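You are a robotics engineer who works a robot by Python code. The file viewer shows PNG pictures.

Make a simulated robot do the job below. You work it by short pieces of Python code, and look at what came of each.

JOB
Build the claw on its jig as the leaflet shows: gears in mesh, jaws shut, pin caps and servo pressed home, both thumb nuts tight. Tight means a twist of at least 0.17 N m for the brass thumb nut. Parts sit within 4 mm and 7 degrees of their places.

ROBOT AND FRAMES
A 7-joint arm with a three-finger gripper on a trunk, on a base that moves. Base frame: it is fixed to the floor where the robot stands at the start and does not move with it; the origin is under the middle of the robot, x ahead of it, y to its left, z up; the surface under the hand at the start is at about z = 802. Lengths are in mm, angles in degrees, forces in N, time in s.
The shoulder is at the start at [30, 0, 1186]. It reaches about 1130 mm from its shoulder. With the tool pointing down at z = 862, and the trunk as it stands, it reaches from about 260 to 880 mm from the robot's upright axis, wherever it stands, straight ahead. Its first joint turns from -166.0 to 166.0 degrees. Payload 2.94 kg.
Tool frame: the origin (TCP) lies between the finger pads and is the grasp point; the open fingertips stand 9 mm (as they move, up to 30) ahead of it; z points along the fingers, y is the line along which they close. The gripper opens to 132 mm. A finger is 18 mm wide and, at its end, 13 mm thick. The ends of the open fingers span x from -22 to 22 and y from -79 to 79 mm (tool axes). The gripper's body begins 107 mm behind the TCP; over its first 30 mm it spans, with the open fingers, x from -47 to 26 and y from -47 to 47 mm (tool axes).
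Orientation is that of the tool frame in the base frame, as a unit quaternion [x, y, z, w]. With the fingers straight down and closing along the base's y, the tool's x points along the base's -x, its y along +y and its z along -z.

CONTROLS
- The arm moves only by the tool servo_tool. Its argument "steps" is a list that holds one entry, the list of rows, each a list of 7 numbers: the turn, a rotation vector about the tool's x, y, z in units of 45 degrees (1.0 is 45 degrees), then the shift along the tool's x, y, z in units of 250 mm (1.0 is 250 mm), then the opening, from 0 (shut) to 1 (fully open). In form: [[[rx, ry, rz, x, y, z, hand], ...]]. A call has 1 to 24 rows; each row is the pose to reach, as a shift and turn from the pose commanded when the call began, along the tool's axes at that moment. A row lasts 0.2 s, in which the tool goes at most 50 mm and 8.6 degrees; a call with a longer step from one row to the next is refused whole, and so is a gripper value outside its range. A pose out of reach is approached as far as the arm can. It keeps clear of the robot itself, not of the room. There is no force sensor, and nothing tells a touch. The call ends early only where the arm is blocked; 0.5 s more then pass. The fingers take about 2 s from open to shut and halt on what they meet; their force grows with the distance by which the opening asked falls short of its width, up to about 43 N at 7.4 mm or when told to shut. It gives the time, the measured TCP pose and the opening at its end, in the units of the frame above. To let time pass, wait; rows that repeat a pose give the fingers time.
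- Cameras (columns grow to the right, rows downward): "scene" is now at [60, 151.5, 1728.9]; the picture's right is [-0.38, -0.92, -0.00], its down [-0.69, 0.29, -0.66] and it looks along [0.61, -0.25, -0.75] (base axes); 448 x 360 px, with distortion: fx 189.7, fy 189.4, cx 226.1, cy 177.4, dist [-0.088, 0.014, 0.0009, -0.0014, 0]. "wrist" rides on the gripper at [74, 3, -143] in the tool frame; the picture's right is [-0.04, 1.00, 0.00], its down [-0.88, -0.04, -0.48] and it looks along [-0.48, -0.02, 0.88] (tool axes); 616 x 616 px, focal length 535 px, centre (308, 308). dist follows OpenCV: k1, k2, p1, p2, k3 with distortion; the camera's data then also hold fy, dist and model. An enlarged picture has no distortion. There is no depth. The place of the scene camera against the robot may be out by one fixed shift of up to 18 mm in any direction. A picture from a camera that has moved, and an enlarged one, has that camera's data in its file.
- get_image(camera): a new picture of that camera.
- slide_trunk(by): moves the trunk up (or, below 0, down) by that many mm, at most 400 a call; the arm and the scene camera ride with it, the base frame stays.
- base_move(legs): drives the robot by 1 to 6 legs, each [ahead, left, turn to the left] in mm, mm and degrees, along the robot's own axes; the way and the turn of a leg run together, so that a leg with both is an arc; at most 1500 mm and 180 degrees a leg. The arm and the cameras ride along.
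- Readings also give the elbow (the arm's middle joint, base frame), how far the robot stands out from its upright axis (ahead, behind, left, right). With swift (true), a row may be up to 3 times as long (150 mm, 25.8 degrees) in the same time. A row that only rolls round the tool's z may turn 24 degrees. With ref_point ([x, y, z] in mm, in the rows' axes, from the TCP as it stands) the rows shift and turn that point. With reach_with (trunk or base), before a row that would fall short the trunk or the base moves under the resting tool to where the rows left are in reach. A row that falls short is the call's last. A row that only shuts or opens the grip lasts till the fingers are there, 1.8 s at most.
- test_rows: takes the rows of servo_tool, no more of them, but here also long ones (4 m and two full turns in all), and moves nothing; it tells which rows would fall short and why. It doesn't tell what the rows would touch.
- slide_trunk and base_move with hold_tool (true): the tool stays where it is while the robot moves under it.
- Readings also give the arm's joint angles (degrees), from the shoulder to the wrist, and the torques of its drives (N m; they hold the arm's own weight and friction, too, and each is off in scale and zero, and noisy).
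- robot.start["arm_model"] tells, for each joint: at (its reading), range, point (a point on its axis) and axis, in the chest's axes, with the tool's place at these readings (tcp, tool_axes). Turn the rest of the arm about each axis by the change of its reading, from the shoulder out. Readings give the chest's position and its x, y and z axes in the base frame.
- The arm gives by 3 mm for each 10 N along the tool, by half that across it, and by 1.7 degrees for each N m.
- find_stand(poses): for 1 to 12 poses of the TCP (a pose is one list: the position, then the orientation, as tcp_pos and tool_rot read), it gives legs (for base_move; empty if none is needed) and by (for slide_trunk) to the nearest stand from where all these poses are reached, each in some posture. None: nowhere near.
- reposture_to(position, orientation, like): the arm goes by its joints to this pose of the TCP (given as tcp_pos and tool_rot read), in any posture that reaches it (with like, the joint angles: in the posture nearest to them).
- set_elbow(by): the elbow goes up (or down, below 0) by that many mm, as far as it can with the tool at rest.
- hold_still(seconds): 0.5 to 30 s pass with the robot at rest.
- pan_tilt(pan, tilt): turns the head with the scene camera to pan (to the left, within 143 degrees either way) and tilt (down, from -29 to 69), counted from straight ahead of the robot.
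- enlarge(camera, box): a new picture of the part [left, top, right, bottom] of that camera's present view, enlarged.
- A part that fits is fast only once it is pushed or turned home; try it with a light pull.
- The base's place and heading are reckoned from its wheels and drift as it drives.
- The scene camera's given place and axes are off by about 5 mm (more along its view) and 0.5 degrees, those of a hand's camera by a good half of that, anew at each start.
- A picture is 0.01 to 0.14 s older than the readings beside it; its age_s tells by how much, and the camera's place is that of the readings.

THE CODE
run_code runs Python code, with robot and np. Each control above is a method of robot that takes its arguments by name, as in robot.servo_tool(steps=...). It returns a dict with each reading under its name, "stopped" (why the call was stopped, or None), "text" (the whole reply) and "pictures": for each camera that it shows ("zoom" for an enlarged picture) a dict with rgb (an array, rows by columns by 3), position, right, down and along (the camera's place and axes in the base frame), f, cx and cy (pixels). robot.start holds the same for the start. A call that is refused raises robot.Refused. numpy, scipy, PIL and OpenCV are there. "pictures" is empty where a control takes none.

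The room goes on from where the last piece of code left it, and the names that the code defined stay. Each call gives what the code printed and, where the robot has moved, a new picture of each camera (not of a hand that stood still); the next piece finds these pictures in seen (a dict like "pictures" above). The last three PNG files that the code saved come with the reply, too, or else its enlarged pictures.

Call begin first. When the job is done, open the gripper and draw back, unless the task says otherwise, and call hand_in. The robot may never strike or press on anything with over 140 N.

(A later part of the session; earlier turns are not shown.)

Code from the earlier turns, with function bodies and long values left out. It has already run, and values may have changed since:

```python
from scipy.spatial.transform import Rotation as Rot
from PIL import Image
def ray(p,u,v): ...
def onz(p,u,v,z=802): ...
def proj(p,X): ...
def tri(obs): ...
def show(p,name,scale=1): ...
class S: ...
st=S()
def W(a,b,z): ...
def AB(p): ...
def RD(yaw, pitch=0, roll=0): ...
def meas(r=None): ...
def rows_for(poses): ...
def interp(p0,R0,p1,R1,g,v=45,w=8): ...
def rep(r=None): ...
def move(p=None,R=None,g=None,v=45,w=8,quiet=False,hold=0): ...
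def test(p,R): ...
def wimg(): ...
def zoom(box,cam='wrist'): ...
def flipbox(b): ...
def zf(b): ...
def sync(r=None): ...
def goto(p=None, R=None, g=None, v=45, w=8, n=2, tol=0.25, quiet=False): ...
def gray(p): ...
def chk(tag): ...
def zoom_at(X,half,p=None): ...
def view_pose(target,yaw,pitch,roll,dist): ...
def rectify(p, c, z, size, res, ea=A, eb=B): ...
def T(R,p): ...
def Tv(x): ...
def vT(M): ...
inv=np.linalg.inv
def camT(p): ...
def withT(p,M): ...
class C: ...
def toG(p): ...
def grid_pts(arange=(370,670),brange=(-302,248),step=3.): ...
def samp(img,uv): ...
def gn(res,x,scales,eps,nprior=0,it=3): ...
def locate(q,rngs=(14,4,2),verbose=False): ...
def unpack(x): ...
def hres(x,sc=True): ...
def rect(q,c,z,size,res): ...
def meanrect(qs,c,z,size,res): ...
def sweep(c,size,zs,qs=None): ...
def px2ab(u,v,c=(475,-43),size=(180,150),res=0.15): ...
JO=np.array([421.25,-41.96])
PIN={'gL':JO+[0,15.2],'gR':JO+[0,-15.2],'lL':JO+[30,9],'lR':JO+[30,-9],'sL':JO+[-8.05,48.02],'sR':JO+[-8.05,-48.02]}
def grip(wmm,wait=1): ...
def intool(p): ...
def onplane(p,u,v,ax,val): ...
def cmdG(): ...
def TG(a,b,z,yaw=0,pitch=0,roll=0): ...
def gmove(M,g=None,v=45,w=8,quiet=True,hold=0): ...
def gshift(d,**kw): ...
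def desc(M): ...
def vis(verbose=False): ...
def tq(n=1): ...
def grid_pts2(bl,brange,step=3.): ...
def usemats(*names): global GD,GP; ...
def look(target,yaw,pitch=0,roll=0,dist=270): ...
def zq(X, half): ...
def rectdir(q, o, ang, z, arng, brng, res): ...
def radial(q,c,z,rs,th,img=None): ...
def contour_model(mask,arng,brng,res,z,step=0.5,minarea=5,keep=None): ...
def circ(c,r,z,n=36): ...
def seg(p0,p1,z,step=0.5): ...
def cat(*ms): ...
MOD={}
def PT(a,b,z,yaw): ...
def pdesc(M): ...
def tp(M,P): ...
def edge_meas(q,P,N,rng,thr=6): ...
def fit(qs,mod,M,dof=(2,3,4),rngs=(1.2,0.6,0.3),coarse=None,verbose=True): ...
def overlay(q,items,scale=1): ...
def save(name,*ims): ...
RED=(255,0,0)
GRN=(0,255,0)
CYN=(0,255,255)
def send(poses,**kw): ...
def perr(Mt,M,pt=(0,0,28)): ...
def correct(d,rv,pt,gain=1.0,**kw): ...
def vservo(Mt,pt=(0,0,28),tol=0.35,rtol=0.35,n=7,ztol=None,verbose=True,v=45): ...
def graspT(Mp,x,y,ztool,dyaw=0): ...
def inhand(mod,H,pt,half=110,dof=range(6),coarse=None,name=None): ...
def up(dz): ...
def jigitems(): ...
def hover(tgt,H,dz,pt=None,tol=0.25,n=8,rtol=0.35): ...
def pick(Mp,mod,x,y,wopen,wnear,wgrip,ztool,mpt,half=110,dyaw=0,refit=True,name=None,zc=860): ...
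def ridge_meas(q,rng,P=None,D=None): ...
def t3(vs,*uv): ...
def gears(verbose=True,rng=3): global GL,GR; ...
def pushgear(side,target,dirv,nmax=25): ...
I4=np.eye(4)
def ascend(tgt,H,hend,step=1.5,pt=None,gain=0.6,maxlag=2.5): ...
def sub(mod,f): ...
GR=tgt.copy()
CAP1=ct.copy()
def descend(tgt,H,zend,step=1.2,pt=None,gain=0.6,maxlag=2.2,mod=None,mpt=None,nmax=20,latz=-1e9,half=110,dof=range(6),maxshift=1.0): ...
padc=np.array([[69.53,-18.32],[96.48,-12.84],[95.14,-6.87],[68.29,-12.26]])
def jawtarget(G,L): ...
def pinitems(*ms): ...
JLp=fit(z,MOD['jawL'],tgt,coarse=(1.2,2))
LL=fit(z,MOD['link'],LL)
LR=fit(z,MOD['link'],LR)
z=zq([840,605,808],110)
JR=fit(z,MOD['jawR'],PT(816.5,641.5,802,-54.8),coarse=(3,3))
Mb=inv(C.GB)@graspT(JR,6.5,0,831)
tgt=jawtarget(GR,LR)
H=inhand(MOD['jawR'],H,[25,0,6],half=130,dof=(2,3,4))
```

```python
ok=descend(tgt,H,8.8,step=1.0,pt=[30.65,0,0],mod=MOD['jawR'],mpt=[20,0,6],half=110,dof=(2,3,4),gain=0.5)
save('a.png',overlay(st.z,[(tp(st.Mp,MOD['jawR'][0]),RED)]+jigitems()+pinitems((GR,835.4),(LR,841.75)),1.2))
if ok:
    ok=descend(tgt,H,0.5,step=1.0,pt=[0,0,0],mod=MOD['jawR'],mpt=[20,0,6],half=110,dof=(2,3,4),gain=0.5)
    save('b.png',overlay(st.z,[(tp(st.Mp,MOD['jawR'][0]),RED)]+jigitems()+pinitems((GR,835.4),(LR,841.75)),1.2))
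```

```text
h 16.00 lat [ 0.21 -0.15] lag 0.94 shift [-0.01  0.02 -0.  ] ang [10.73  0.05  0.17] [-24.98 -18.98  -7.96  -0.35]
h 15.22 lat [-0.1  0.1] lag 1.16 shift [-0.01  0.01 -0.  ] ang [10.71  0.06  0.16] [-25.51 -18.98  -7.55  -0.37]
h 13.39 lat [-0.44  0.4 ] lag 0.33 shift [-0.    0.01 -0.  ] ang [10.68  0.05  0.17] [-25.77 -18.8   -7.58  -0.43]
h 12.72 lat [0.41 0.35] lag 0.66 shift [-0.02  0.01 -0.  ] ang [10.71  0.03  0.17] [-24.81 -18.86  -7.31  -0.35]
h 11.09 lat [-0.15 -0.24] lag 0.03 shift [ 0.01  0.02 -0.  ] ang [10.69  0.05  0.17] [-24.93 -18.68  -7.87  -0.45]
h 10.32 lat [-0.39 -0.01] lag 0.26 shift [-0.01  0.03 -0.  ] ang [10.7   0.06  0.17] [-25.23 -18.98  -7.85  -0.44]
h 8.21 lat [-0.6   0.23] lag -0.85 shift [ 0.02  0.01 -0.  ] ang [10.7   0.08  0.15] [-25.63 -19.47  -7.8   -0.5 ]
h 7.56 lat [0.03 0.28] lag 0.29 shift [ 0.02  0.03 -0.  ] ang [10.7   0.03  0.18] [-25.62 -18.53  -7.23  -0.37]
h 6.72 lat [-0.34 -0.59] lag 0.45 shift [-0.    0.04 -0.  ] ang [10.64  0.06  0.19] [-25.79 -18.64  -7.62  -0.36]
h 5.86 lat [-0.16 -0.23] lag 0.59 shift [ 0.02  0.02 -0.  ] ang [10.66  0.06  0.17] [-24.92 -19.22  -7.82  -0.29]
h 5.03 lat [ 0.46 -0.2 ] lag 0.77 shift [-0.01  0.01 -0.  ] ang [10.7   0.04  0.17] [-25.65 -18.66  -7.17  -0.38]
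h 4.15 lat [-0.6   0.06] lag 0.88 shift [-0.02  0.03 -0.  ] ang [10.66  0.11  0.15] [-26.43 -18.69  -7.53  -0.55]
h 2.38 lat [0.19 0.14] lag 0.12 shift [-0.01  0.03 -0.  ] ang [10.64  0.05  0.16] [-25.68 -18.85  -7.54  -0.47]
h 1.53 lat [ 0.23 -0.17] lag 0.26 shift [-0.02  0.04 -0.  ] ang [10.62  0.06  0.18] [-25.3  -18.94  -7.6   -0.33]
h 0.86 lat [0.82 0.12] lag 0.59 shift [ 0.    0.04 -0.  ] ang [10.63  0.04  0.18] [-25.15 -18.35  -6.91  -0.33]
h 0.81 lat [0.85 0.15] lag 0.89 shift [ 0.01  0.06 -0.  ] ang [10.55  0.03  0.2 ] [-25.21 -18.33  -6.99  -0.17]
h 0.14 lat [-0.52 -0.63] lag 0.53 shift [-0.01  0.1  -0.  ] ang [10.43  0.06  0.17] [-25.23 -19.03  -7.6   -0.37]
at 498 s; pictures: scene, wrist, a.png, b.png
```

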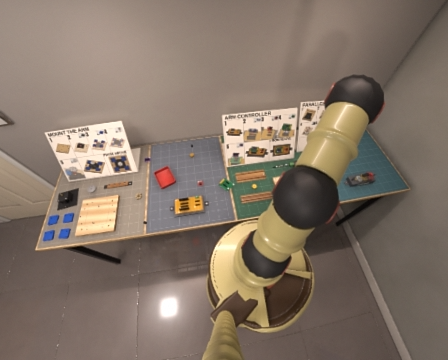

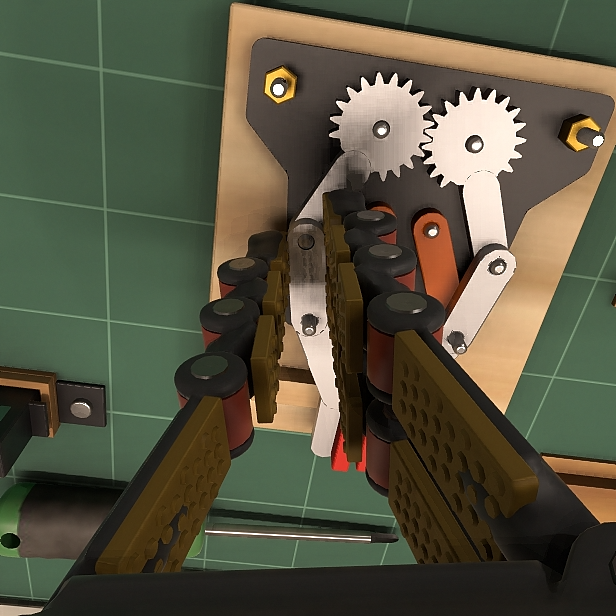

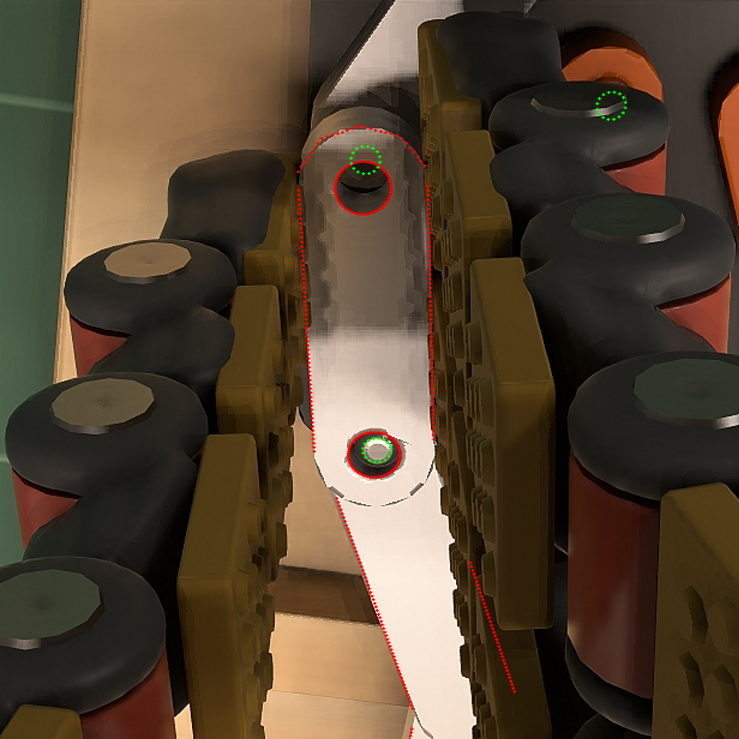

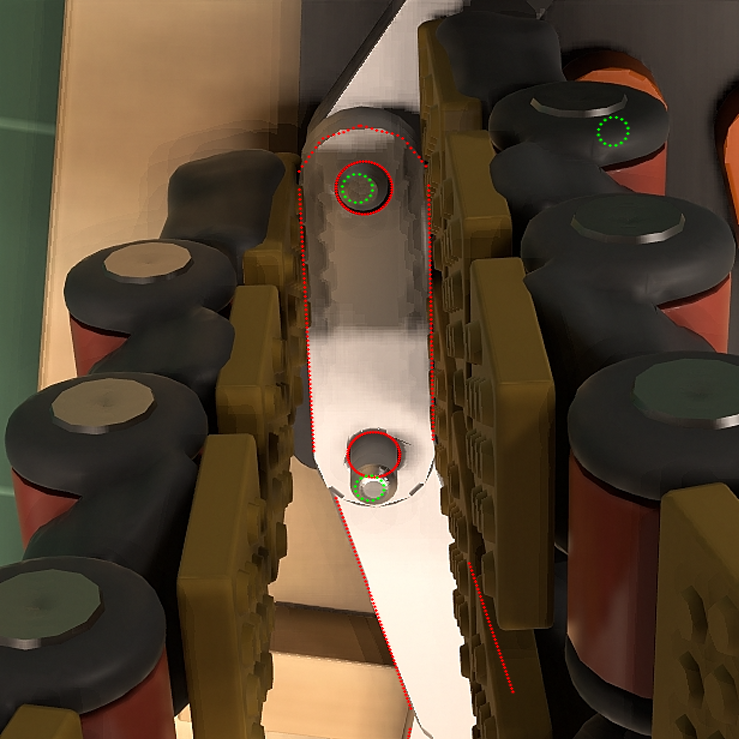

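```python
print(grip(16.5,1));gshift([0,0,20],v=4);gshift([0,0,35],v=15);grip(80,0)
JRp=tgt.copy()
def state(name='a.png',doplot=True):
    global JLp,JRp,LL,LR
    gears()
    z=zq([*(JO+[75,0]),830],160);JLp=fit(z,MOD['jawL'],JLp,coarse=(1.6,2));JRp=fit(z,MOD['jawR'],JRp,coarse=(1.6,2))
    print('pads',tp(JLp,np.c_[padc[:2],[0,0]])[:,1]-JO[1],tp(JRp,np.c_[padc[:2]*[1,-1],[0,0]])[:,1]-JO[1])
    if doplot: save(name,overlay(z,[(tp(JLp,MOD['jawL'][0]),RED),(tp(JRp,MOD['jawR'][0]),RED)]),zq([*(JO+[116,0]),840],50)['rgb'])
look([*(JO+[60,0]),828],0,-15,0,250);state()
```

```text
16.7
loc n 398 rms 0.07 d [ 0.01 -0.09  0.    0.01 -1.04  0.09]
L [421.02 -27.06  25.74] R [421.26 -57.16 -25.76]
fit [458.93  -9.05 828.   -11.49   0.     0.  ] inl 188/408
fit [459.26 -75.6  828.    10.71   0.     0.  ] inl 187/408
pads [1.11 1.11] [-2.72 -3.1 ]
at 505 s; pictures: scene, wrist, a.png
```

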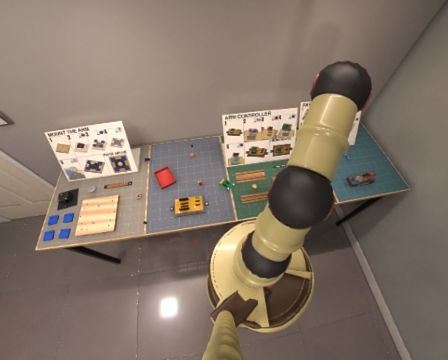

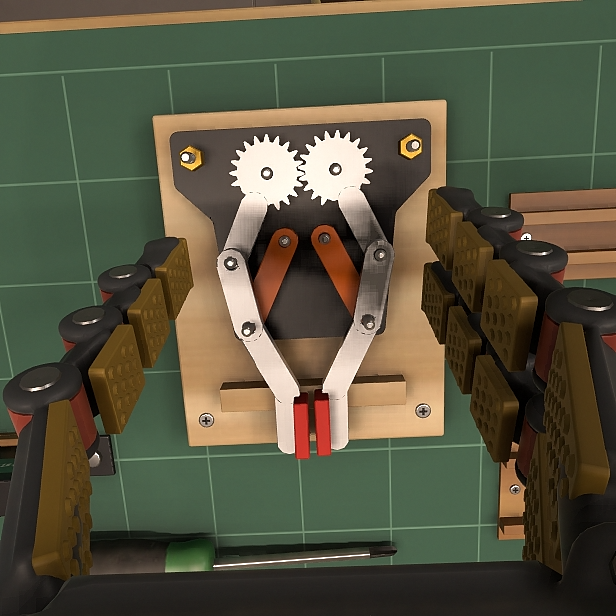

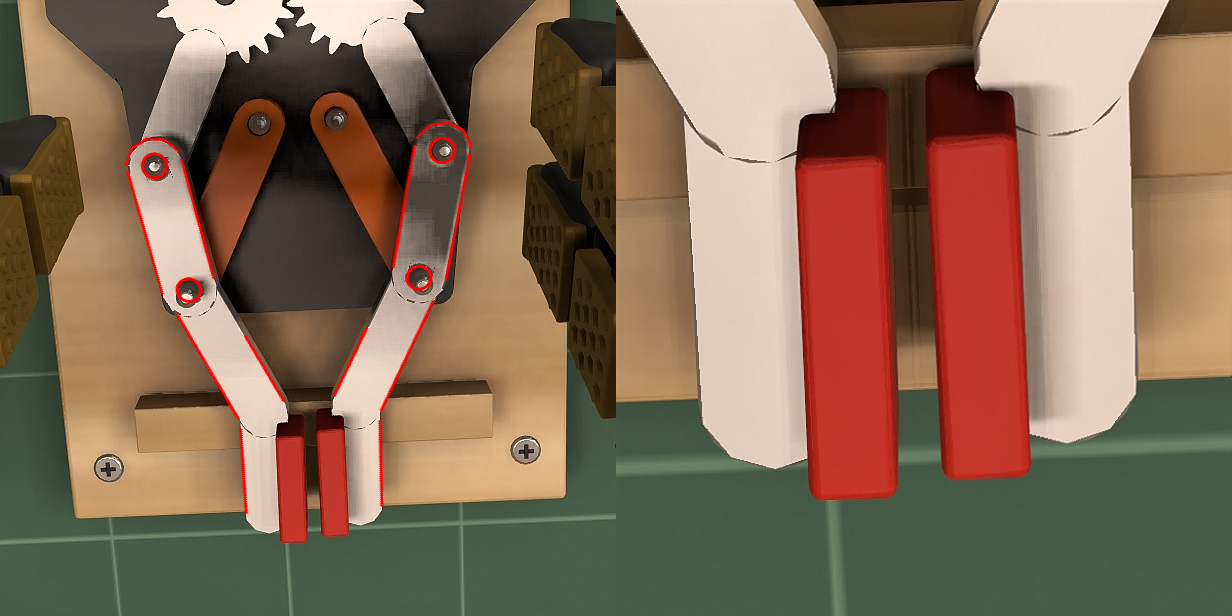

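```python
print(tp(JLp,[[90,1.1,0],[68,-3.1,0]])[:,:2]-JO,tp(JRp,[[90,-1.1,0],[68,3.1,0]])[:,:2]-JO)
grip(44,0)
Mg=TG(JO[0]+124,JO[1]-0.3,885,0);gmove(Mg);vservo(Mg,tol=0.7,n=3)
Mg[2,3]=859.2;descend(Mg,I4,8,step=9,pt=(0,0,28));descend(Mg,I4,0,step=2.5,pt=(0,0,28));vservo(Mg,tol=0.3,n=5)
ims=[]
for wv in (34,31,29.5):
    ww=grip(wv,1);vis();print(ww,desc(st.M));ims.append(zq([*(JO+[112,0]),838],65)['rgb'])
save('a.png',*ims)
```

```text
[[126.1   16.06]
 [103.7   16.33]] [[126.65 -18.  ]
 [104.25 -17.96]]
servo it 1 err [-0.57  0.3   0.34] [-0.11  0.11 -0.12] at [545.77 -42.61 884.66   0.12   0.11   0.11] n 264
h 16.54 lat [0.24 0.07] lag 0.08  [-26.89 -19.48  -8.3   -0.42]
h 8.04 lat [0.11 0.47] lag 0.12  [-27.73 -19.6   -8.34  -0.37]
h 5.61 lat [-0.52 -0.04] lag 0.07  [-27.4  -19.29  -8.02  -0.44]
h 3.69 lat [ 0.16 -0.08] lag 0.65  [-27.03 -19.61  -8.39  -0.21]
h 0.75 lat [-0.34  0.2 ] lag 0.21  [-27.84 -19.45  -8.33  -0.38]
h 0.08 lat [-0.58  0.35] lag 0.29  [-27.62 -19.81  -8.54  -0.35]
servo it 4 err [ 0.04 -0.16  0.11] [-0.09  0.13 -0.1 ] at [545.15 -42.15 859.09   0.1    0.13   0.09] n 229
33.9 [545.42 -42.19 859.38   0.1    0.04   0.1 ]
31.4 [544.97 -42.35 859.79   0.1   -0.11   0.14]
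31.4 [545.37 -42.64 859.43   0.05   0.07   0.15]
at 517 s; pictures: scene, wrist, a.png
```

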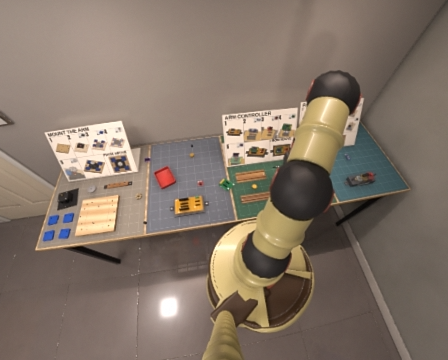

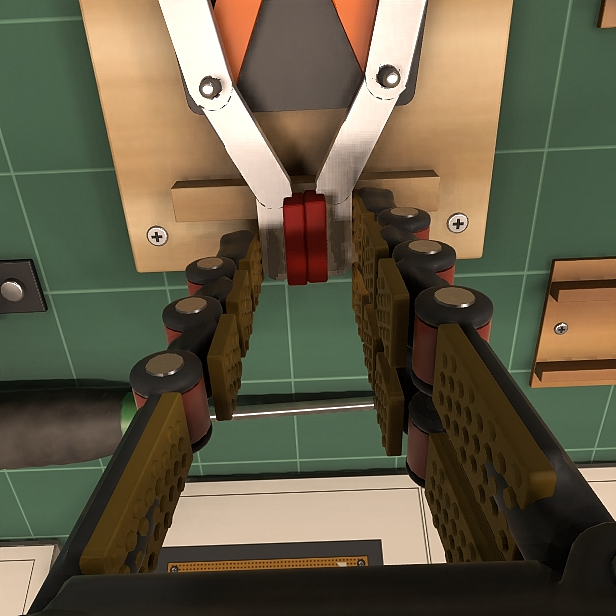

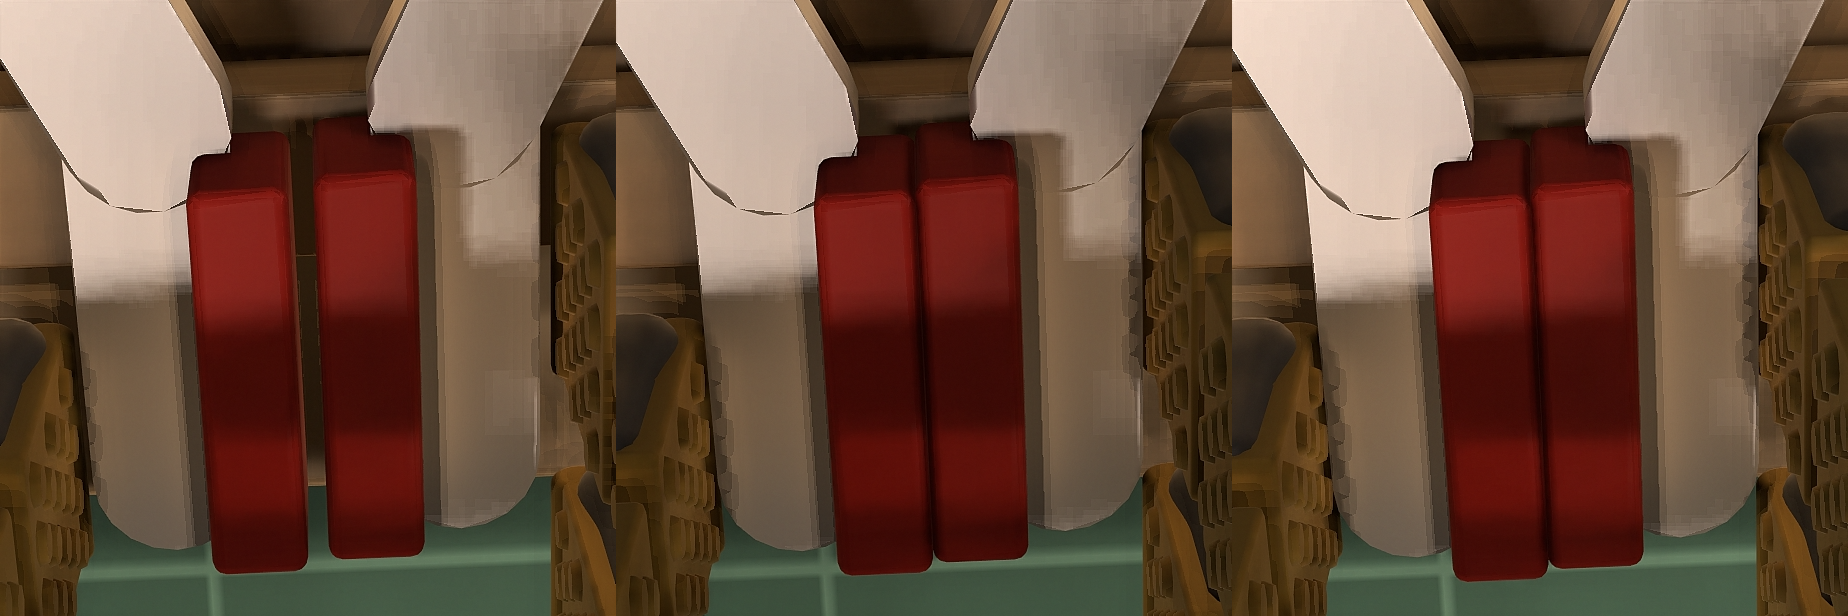

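```python
grip(42,1);gshift([0,0,20],v=5);gshift([0,0,30],v=15);grip(80,0)
look([*(JO+[60,0]),828],0,-15,0,250);state()
LL=PT(*PIN['lL'],822,25.3);LR=PT(*PIN['lR'],822,-25.5)
pa=[zq([*(JO+[68,27]),838],40),zq([*(JO+[68,-27]),838],40)]
look([*(JO+[60,0]),828],0,12,0,270)
pb=[zq([*(JO+[68,27]),838],40),zq([*(JO+[68,-27]),838],40)]
Image.fromarray(np.vstack([np.hstack([pa[0]['rgb'],pb[0]['rgb']]),np.hstack([pa[1]['rgb'],pb[1]['rgb']])])).save('b.png')
```

```text
loc n 406 rms 0.07 d [-0.02 -0.08  0.01  0.56  0.17 -0.79]
L [421.05 -27.03  24.37] R [421.47 -57.06 -24.24]
fit [459.4  -10.23 828.   -11.39   0.     0.  ] inl 201/408
fit [459.88 -74.86 828.    11.73   0.     0.  ] inl 204/408
pads [0.05 0.1 ] [-0.84 -0.72]
loc n 422 rms 0.07 d [-0.08 -0.03 -0.07 -0.48  0.13  0.35]
at 525 s; pictures: scene, wrist, a.png, b.png
```

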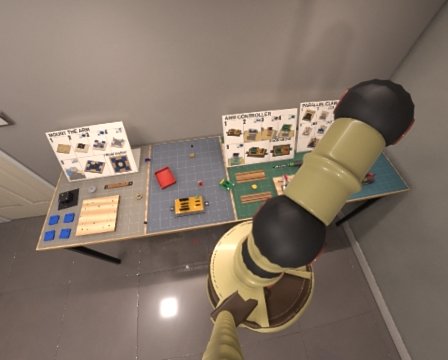

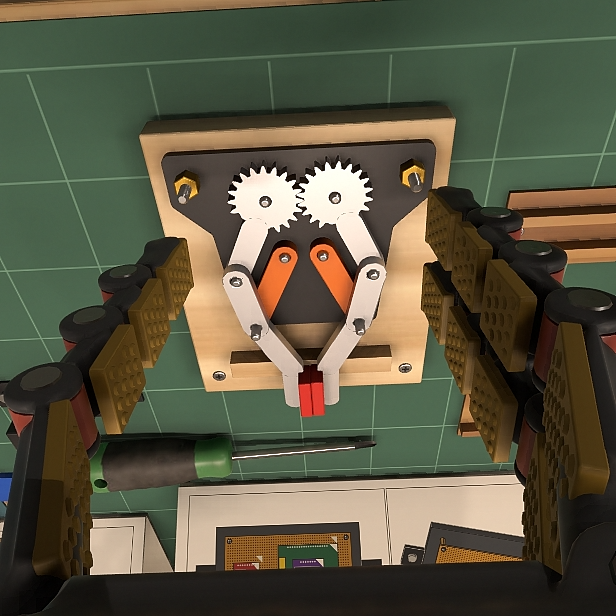

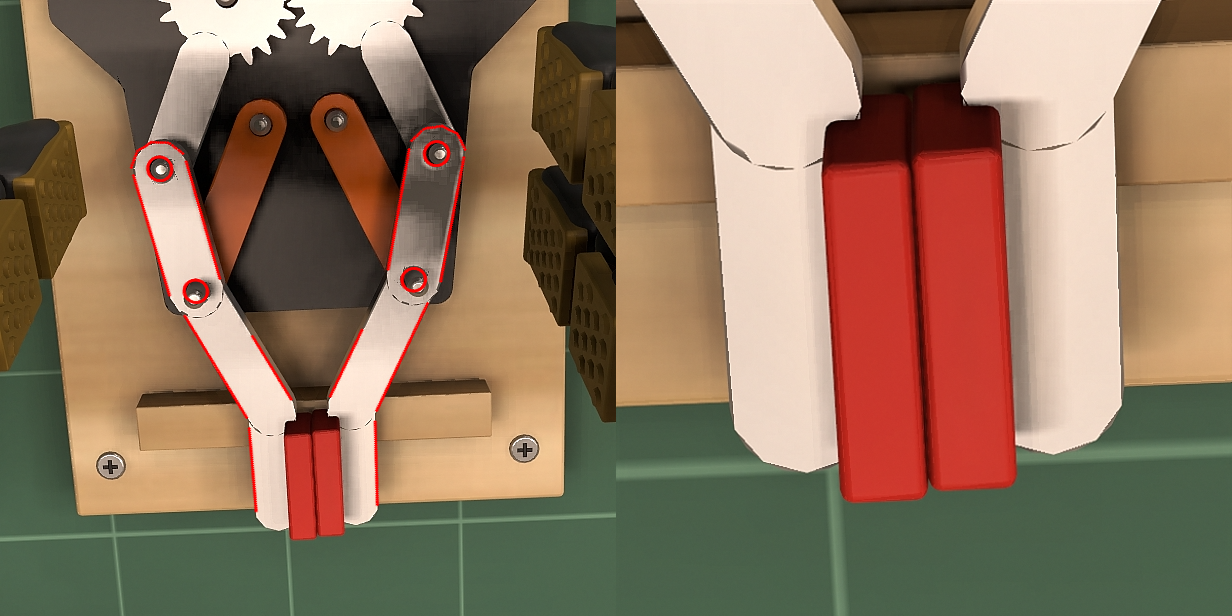

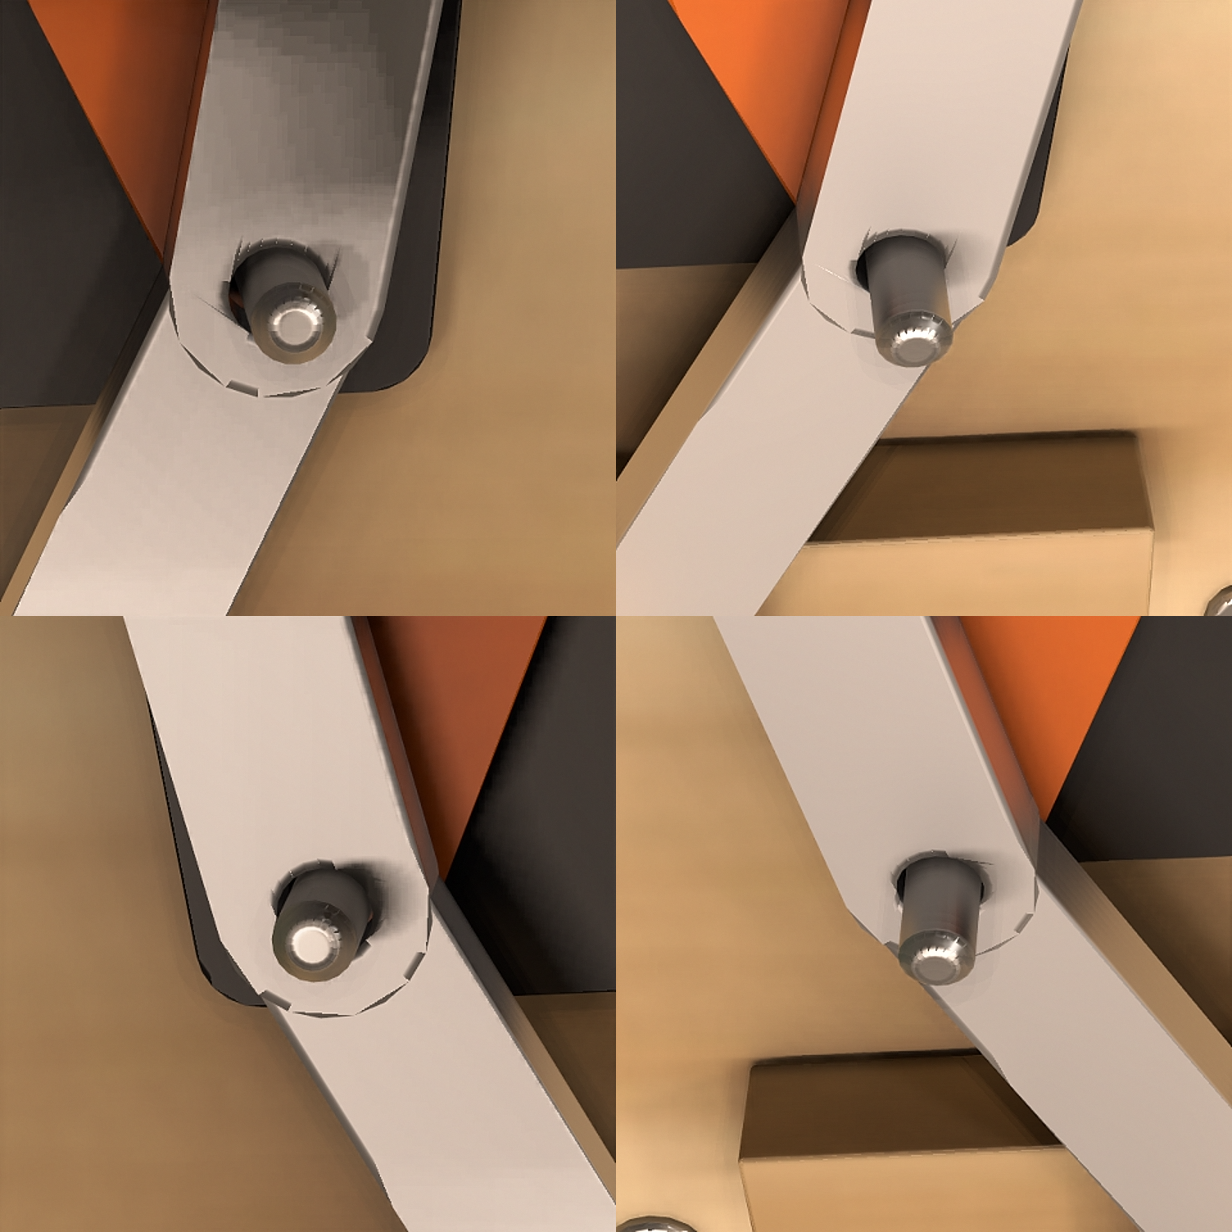

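```python
CPL,e=tri([(pa[0],295.5,325),(pb[0],913-616,346)]);print(CPL,e)
CPR,e=tri([(pa[1],314,944-616),(pb[1],937-616,965-616)]);print(CPR,e)
gmove(TG(470,-42,920,0));gmove(TG(470,350,940,30));usemats('blue','grey')
MOD['cap']=circ((0,0),5.05,11.0,72)
C1=PT(CAP1[0],CAP1[1],802,50)
grip(26,0);gmove(graspT(C1,0,0,900))
Mg=graspT(C1,0,0,860);gmove(Mg);vservo(Mg,tol=0.7,n=3)
z=zq(tp(C1,[0,0,8]),50);C1=fit(z,MOD['cap'],C1,dof=(3,4),rngs=(0.6,0.3))
save('a.png',overlay(z,[(tp(C1,MOD['cap'][0]),GRN)]))
```

```text
[489.11 -15.98 841.66] [0.08, 0.08]
[489.66 -68.1  841.69] [0.01, 0.01]
servo it 2 err [ 0.44 -0.11 -0.93] [-0.21 -0.18 -0.02] at [409.2  732.7  860.93  50.02  -0.18   0.21] n 403
fit [409.34 732.93 802.    50.     0.     0.  ] inl 34/72
at 537 s; pictures: scene, wrist, a.png
```

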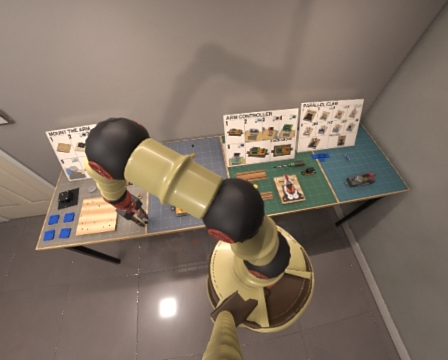

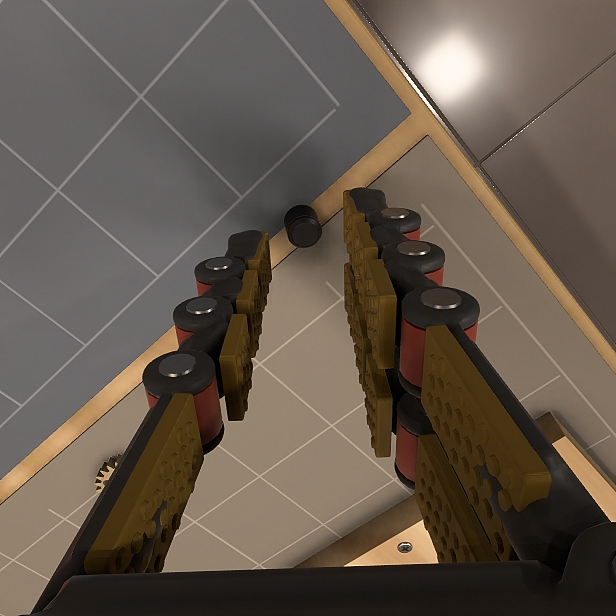

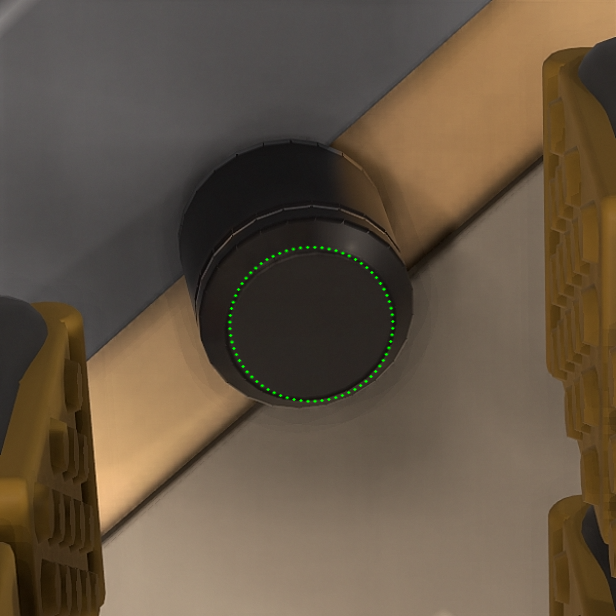

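```python
def capmod(r=6.5,zt=9.5,zb=0.3): return cat(sub(circ((0,0),r,zb,72),lambda p:p[0]<-1.5),sub(circ((0,0),r,zt,72),lambda p:p[0]>1.5))
for zt,zb in [(9.5,0.3),(9.5,0),(9.2,0.3),(9.8,0.3)]:
    fit(z,capmod(6.5,zt,zb),C1,dof=(3,4),rngs=(0.6,0.3))
MOD['cap']=capmod()
im0=overlay(z,[(tp(C1,MOD['cap'][0]),GRN)])
Mg=graspT(C1,0,-0.7,832.2)
descend(Mg,I4,6,step=11,pt=(0,0,28));descend(Mg,I4,0,step=2.5,pt=(0,0,28));vservo(Mg,tol=0.4,n=3)
print(grip(15,1),grip(0,2));M=vis();z=zq(tp(C1,[0,0,8]),50)
Cc=fit(z,MOD['cap'],C1,dof=(3,4),rngs=(1.2,0.6,0.3));H=inv(M)@Cc;print(desc(M),pdesc(H))
save('a.png',im0,overlay(z,[(tp(Cc,MOD['cap'][0]),GRN),(tp(Cc,circ((0,0),5.05,11)[0]),RED)]))
```

```text
fit [409.62 732.14 802.    50.     0.     0.  ] inl 24/62
fit [409.63 732.14 802.    50.     0.     0.  ] inl 25/62
fit [409.69 732.27 802.    50.     0.     0.  ] inl 24/62
fit [409.55 732.05 802.    50.     0.     0.  ] inl 22/62
h 17.81 lat [-0.13 -0.06] lag 0.07  [-29.54 -19.32  -7.93  -0.48]
h 6.60 lat [-1.12  0.44] lag -0.14  [-29.69 -19.47  -8.14  -0.44]
h 6.01 lat [-0.2  -0.82] lag -0.13  [-30.19 -19.85  -8.34  -0.42]
h 4.19 lat [-0.13  0.03] lag 0.68  [-29.67 -19.86  -8.52  -0.42]
h 1.24 lat [-0.58 -0.66] lag 0.23  [-28.78 -19.38  -8.44  -0.4 ]
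h 0.15 lat [-0.4  -0.79] lag 0.38  [-29.23 -19.99  -8.19  -0.26]
servo it 2 err [ 0.1   0.04 -0.17] [ 0.06 -0.3  -0.03] at [410.16 732.28 832.37  50.03  -0.3   -0.06] n 316
14.2 11.5
fit [409.49 732.75 802.    50.     0.     0.  ] inl 17/62
[410.41 731.92 832.66  50.03   0.15  -0.32] [  -0.13    1.42   30.65 -179.96    0.15   -0.32]
at 545 s; pictures: scene, wrist, a.png
```

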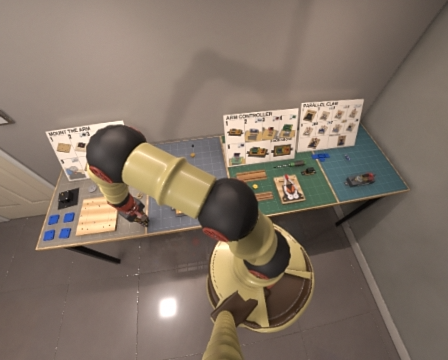

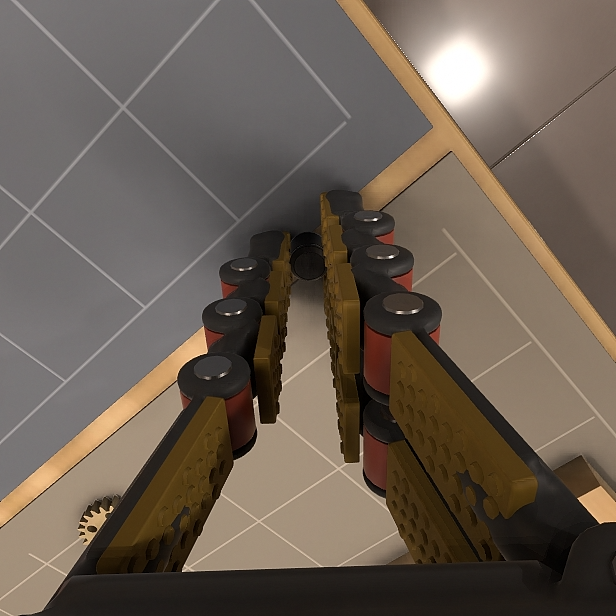

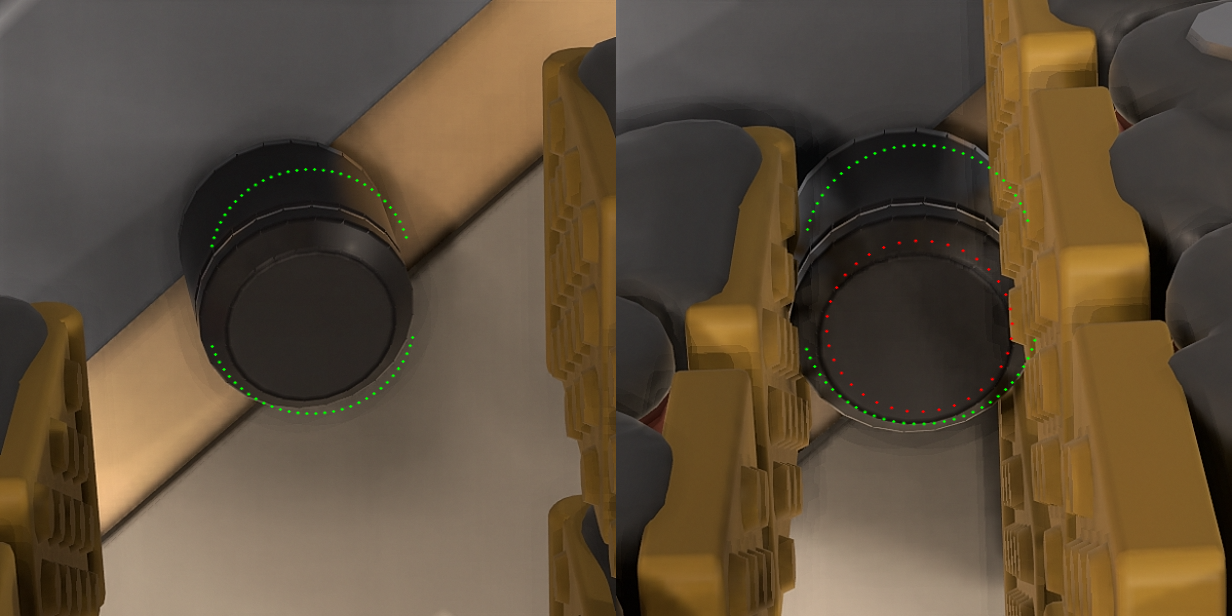

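```python
gshift([0,0,12],v=5)
Mg=TG(445,690,845,50);gmove(Mg,v=15);vservo(Mg,tol=1.0,n=2)
Mg[2,3]=833.2;descend(Mg,I4,0,step=3,pt=(0,0,28),gain=0)
print(grip(26,1));gshift([0,0,25],v=6);gshift([0,0,20])
grip(60,0);cv2_=[]
for yaw in (50,-30):
    look([445,690,808],yaw,0,0,240);cv2_.append(zq([445,690,808],40))
save('a.png',*[g['rgb'] for g in cv2_])
```

```text
servo it 2 err [-1.06  0.24 -0.54] [-0.1   0.21  0.42] at [445.96 689.71 845.54  49.58   0.21   0.1 ] n 384
h 9.17 lat [-0.3  -0.46] lag -0.17  [-28.32 -19.17  -8.27  -0.47]
h 6.00 lat [-0.61  0.29] lag -0.34  [-28.84 -19.49  -8.09  -0.48]
h 2.95 lat [-1.02 -0.31] lag -0.39  [-29.2  -19.36  -7.38  -0.4 ]
h 0.18 lat [-1.22 -0.49] lag -0.21  [-28.91 -19.34  -7.45  -0.44]
26.2
loc n 416 rms 0.07 d [-0.    0.06  0.06  0.48  0.74  0.31]
loc n 440 rms 0.08 d [-0.01 -0.    0.01  0.57 -0.69 -0.21]
at 559 s; pictures: scene, wrist, a.png
```

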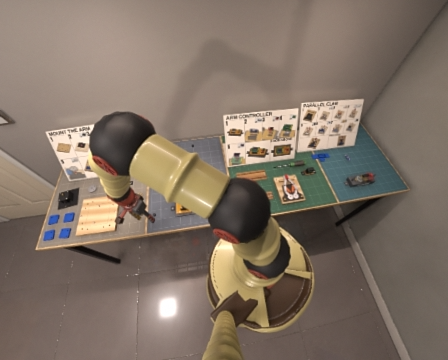

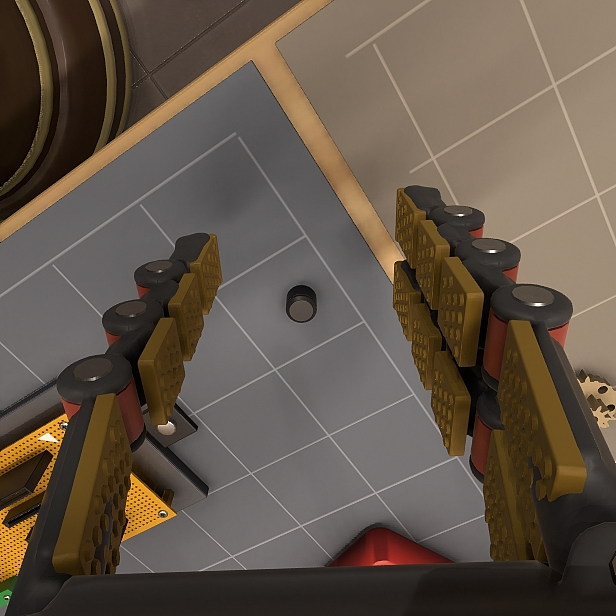

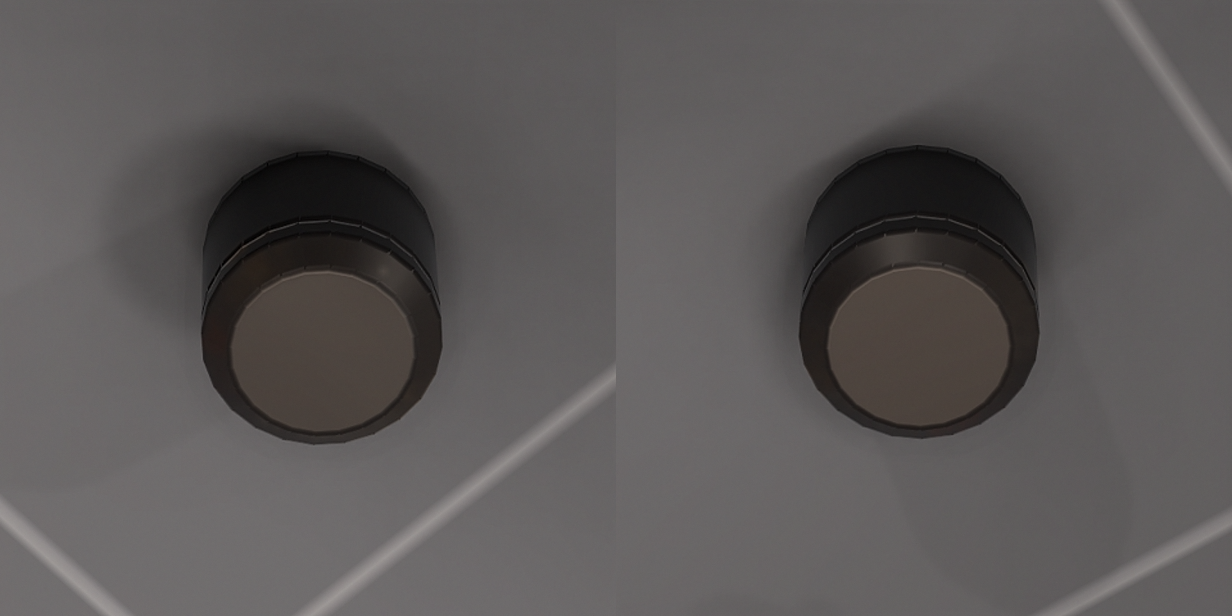

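```python
ct,e=tri([(cv2_[0],323,351),(cv2_[1],919-616,346)]);print(ct,e)
c2,e=tri([(cv2_[0],322,337),(cv2_[1],919.5-616,332)]);print(c2,e)
sc=((ct-cv2_[0]['position'])@cv2_[0]['along'])/cv2_[0]['f'];print('r top',(415-231)/2*sc,'r',(443-201)/2*sc)
best=[]
for r_ in (6.6,6.75,6.9):
  for zb in (0,0.3):
    for zt in (9.7,10,10.3):
        m=capmod(r_,zt,zb);s=0
        for g,yaw in zip(cv2_,(50,-30)):
            Mx=PT(ct[0],ct[1],802,yaw);P=tp(Mx,m[0]);ok,uv,n=edge_meas(g,P,m[1]@Mx[:3,:3].T,0.6);s+=np.minimum(np.abs(((proj(g,P)-uv)*n).sum(1)),0.4).mean()
        best.append((s,r_,zt,zb))
print(sorted(best)[:4])
_,r_,zt,zb=sorted(best)[0];MOD['cap']=capmod(r_,zt,zb);HC=ct[2]-802
captop=circ((0,0),5.15,HC)
C1=PT(ct[0],ct[1],802,-30)
im0=overlay(cv2_[1],[(tp(C1,MOD['cap'][0]),GRN),(tp(C1,captop[0]),RED)])
def pickcap(C1):
    grip(26,0);Mg=graspT(C1,0,-0.7,860);gmove(Mg);vservo(Mg,tol=0.7,n=3)
    z=zq(tp(C1,[0,0,8]),50);C1=fit(z,MOD['cap'],C1,dof=(3,4),rngs=(1.2,0.6,0.3))
    Mg=graspT(C1,0,-0.7,832.2)
    descend(Mg,I4,6,step=11,pt=(0,0,28));descend(Mg,I4,0,step=2.5,pt=(0,0,28));vservo(Mg,tol=0.4,n=4)
    print(grip(15,1),grip(0,2));M=vis();z=zq(tp(C1,[0,0,8]),50)
    Cc=fit(z,MOD['cap'],C1,dof=(3,4),rngs=(1.2,0.6,0.3));H=inv(M)@Cc;print(desc(M),pdesc(H))
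    return H,overlay(z,[(tp(Cc,MOD['cap'][0]),GRN),(tp(Cc,captop[0]),RED)])
H,im1=pickcap(C1)
save('a.png',im0,im1)
```

```text
[444.12 690.09 813.81] [0.01, 0.01]
[444.16 690.09 812.11] [0.01, 0.01]
r top 5.137782532499344 r 6.757300939482833
[(np.float64(0.08984658716485786), 6.75, 10.3, 0), (np.float64(0.11441734649433596), 6.9, 10.3, 0.3), (np.float64(0.12040510452695846), 6.9, 10, 0.3), (np.float64(0.16584376787174343), 6.75, 10.3, 0.3)]
servo it 3 err [-0.07 -0.14  0.47] [-0.18  0.17 -0.34] at [443.61 689.27 859.53 -29.66   0.17   0.18] n 333
fit [444.15 690.07 802.   -30.     0.     0.  ] inl 61/62
h 17.43 lat [ 0.58 -0.09] lag 1.09  [-28.21 -20.03  -8.31  -0.42]
h 6.12 lat [0.25 0.08] lag 0.78  [-28.63 -19.22  -8.19  -0.49]
h 3.69 lat [-0.11 -0.28] lag 0.07  [-29.37 -19.35  -7.74  -0.52]
h 0.92 lat [-0.18  0.51] lag -0.20  [-28.86 -19.53  -8.2   -0.5 ]
h 0.16 lat [-0.52  0.08] lag -0.04  [-28.66 -19.63  -7.85  -0.35]
servo it 4 err [-0.53 -0.7   0.16] [0.09 0.09 0.17] at [444.13 689.95 832.04 -30.17   0.09  -0.09] n 295
15.6 11.7
fit [444.03 690.65 802.   -30.     0.     0.  ] inl 36/62
[443.53 689.61 832.33 -30.16   0.13   0.24] [  0.08   1.01  30.34 179.84   0.01   0.27]
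at 572 s; pictures: scene, wrist, a.png
```

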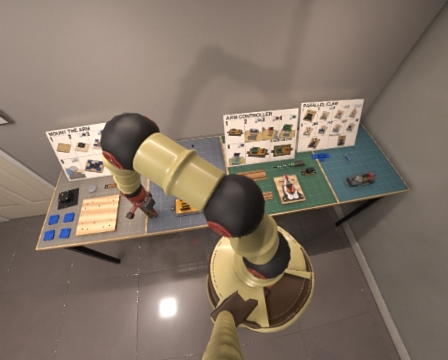

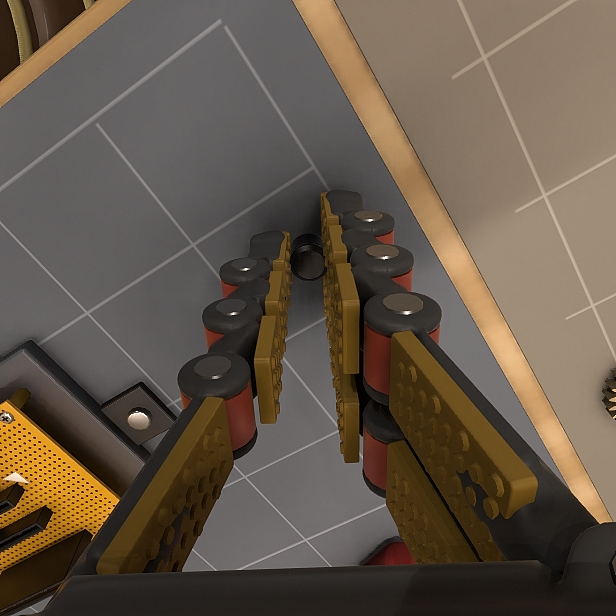

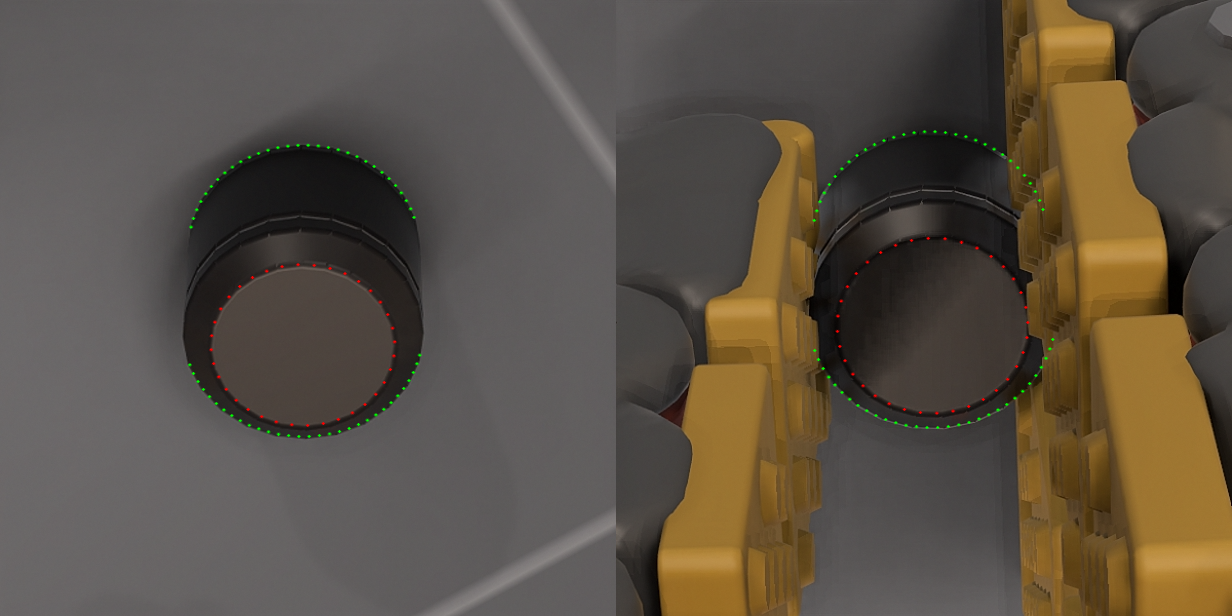

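```python
gshift([0,0,12],v=5);gshift([0,0,85],v=25)
H=inhand(MOD['cap'],H,[0,0,8],half=50,dof=(3,4))
gmove(TG(470,350,935,-10),v=35);gmove(TG(480,60,925,0),v=35);usemats('green')
def pintop(P,half=40):
    z=zq(P,half);Mx=fit(z,circ((0,0),1.4,0,36),PT(*P,0),dof=(3,4),rngs=(0.6,0.3));return Mx[:3,3],overlay(z,[(tp(Mx,circ((0,0),1.4,0,24)[0]),RED)])
tgt=PT(CPL[0],CPL[1],834.0,0)
gmove(up(45)@tgt@inv(H),v=30);hover(tgt,H,45,tol=1,n=2)
pt_,im0=pintop(CPL);print(pt_-CPL)
hover(tgt,H,10.2,tol=0.25,n=8)
H=inhand(MOD['cap'],H,[0,0,8],half=50,dof=(3,4))
save('a.png',im0,overlay(st.z,[(tp(st.Mp,MOD['cap'][0]),GRN),(tp(st.Mp,captop[0]),RED),(circ(CPL,1.5,CPL[2])[0],CYN)]))
```

```text
fit [443.75 690.89 899.4  -30.01   0.11   0.2 ] inl 46/62
in hand [  0.1    0.98  30.34 179.84   0.01   0.27]
servo it 2 err [ 0.04  0.73 -0.15] [-0.25  0.06 -0.21] at [489.14 -17.97 909.47   0.04   0.05   0.53] n 314
fit [489.45 -15.92 841.66   0.     0.     0.  ] inl 19/36
[0.34 0.06 0.  ]
servo it 8 err [ 0.24  0.4  -0.24] [ 0.02 -0.08  0.03] at [489.02 -17.5  874.78  -0.2   -0.09   0.25] n 273
fit [488.98 -16.33 844.45  -0.03   0.08   0.02] inl 40/62
in hand [ -0.01   1.04  30.34 179.84   0.01   0.27]
at 589 s; pictures: scene, wrist, a.png
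```

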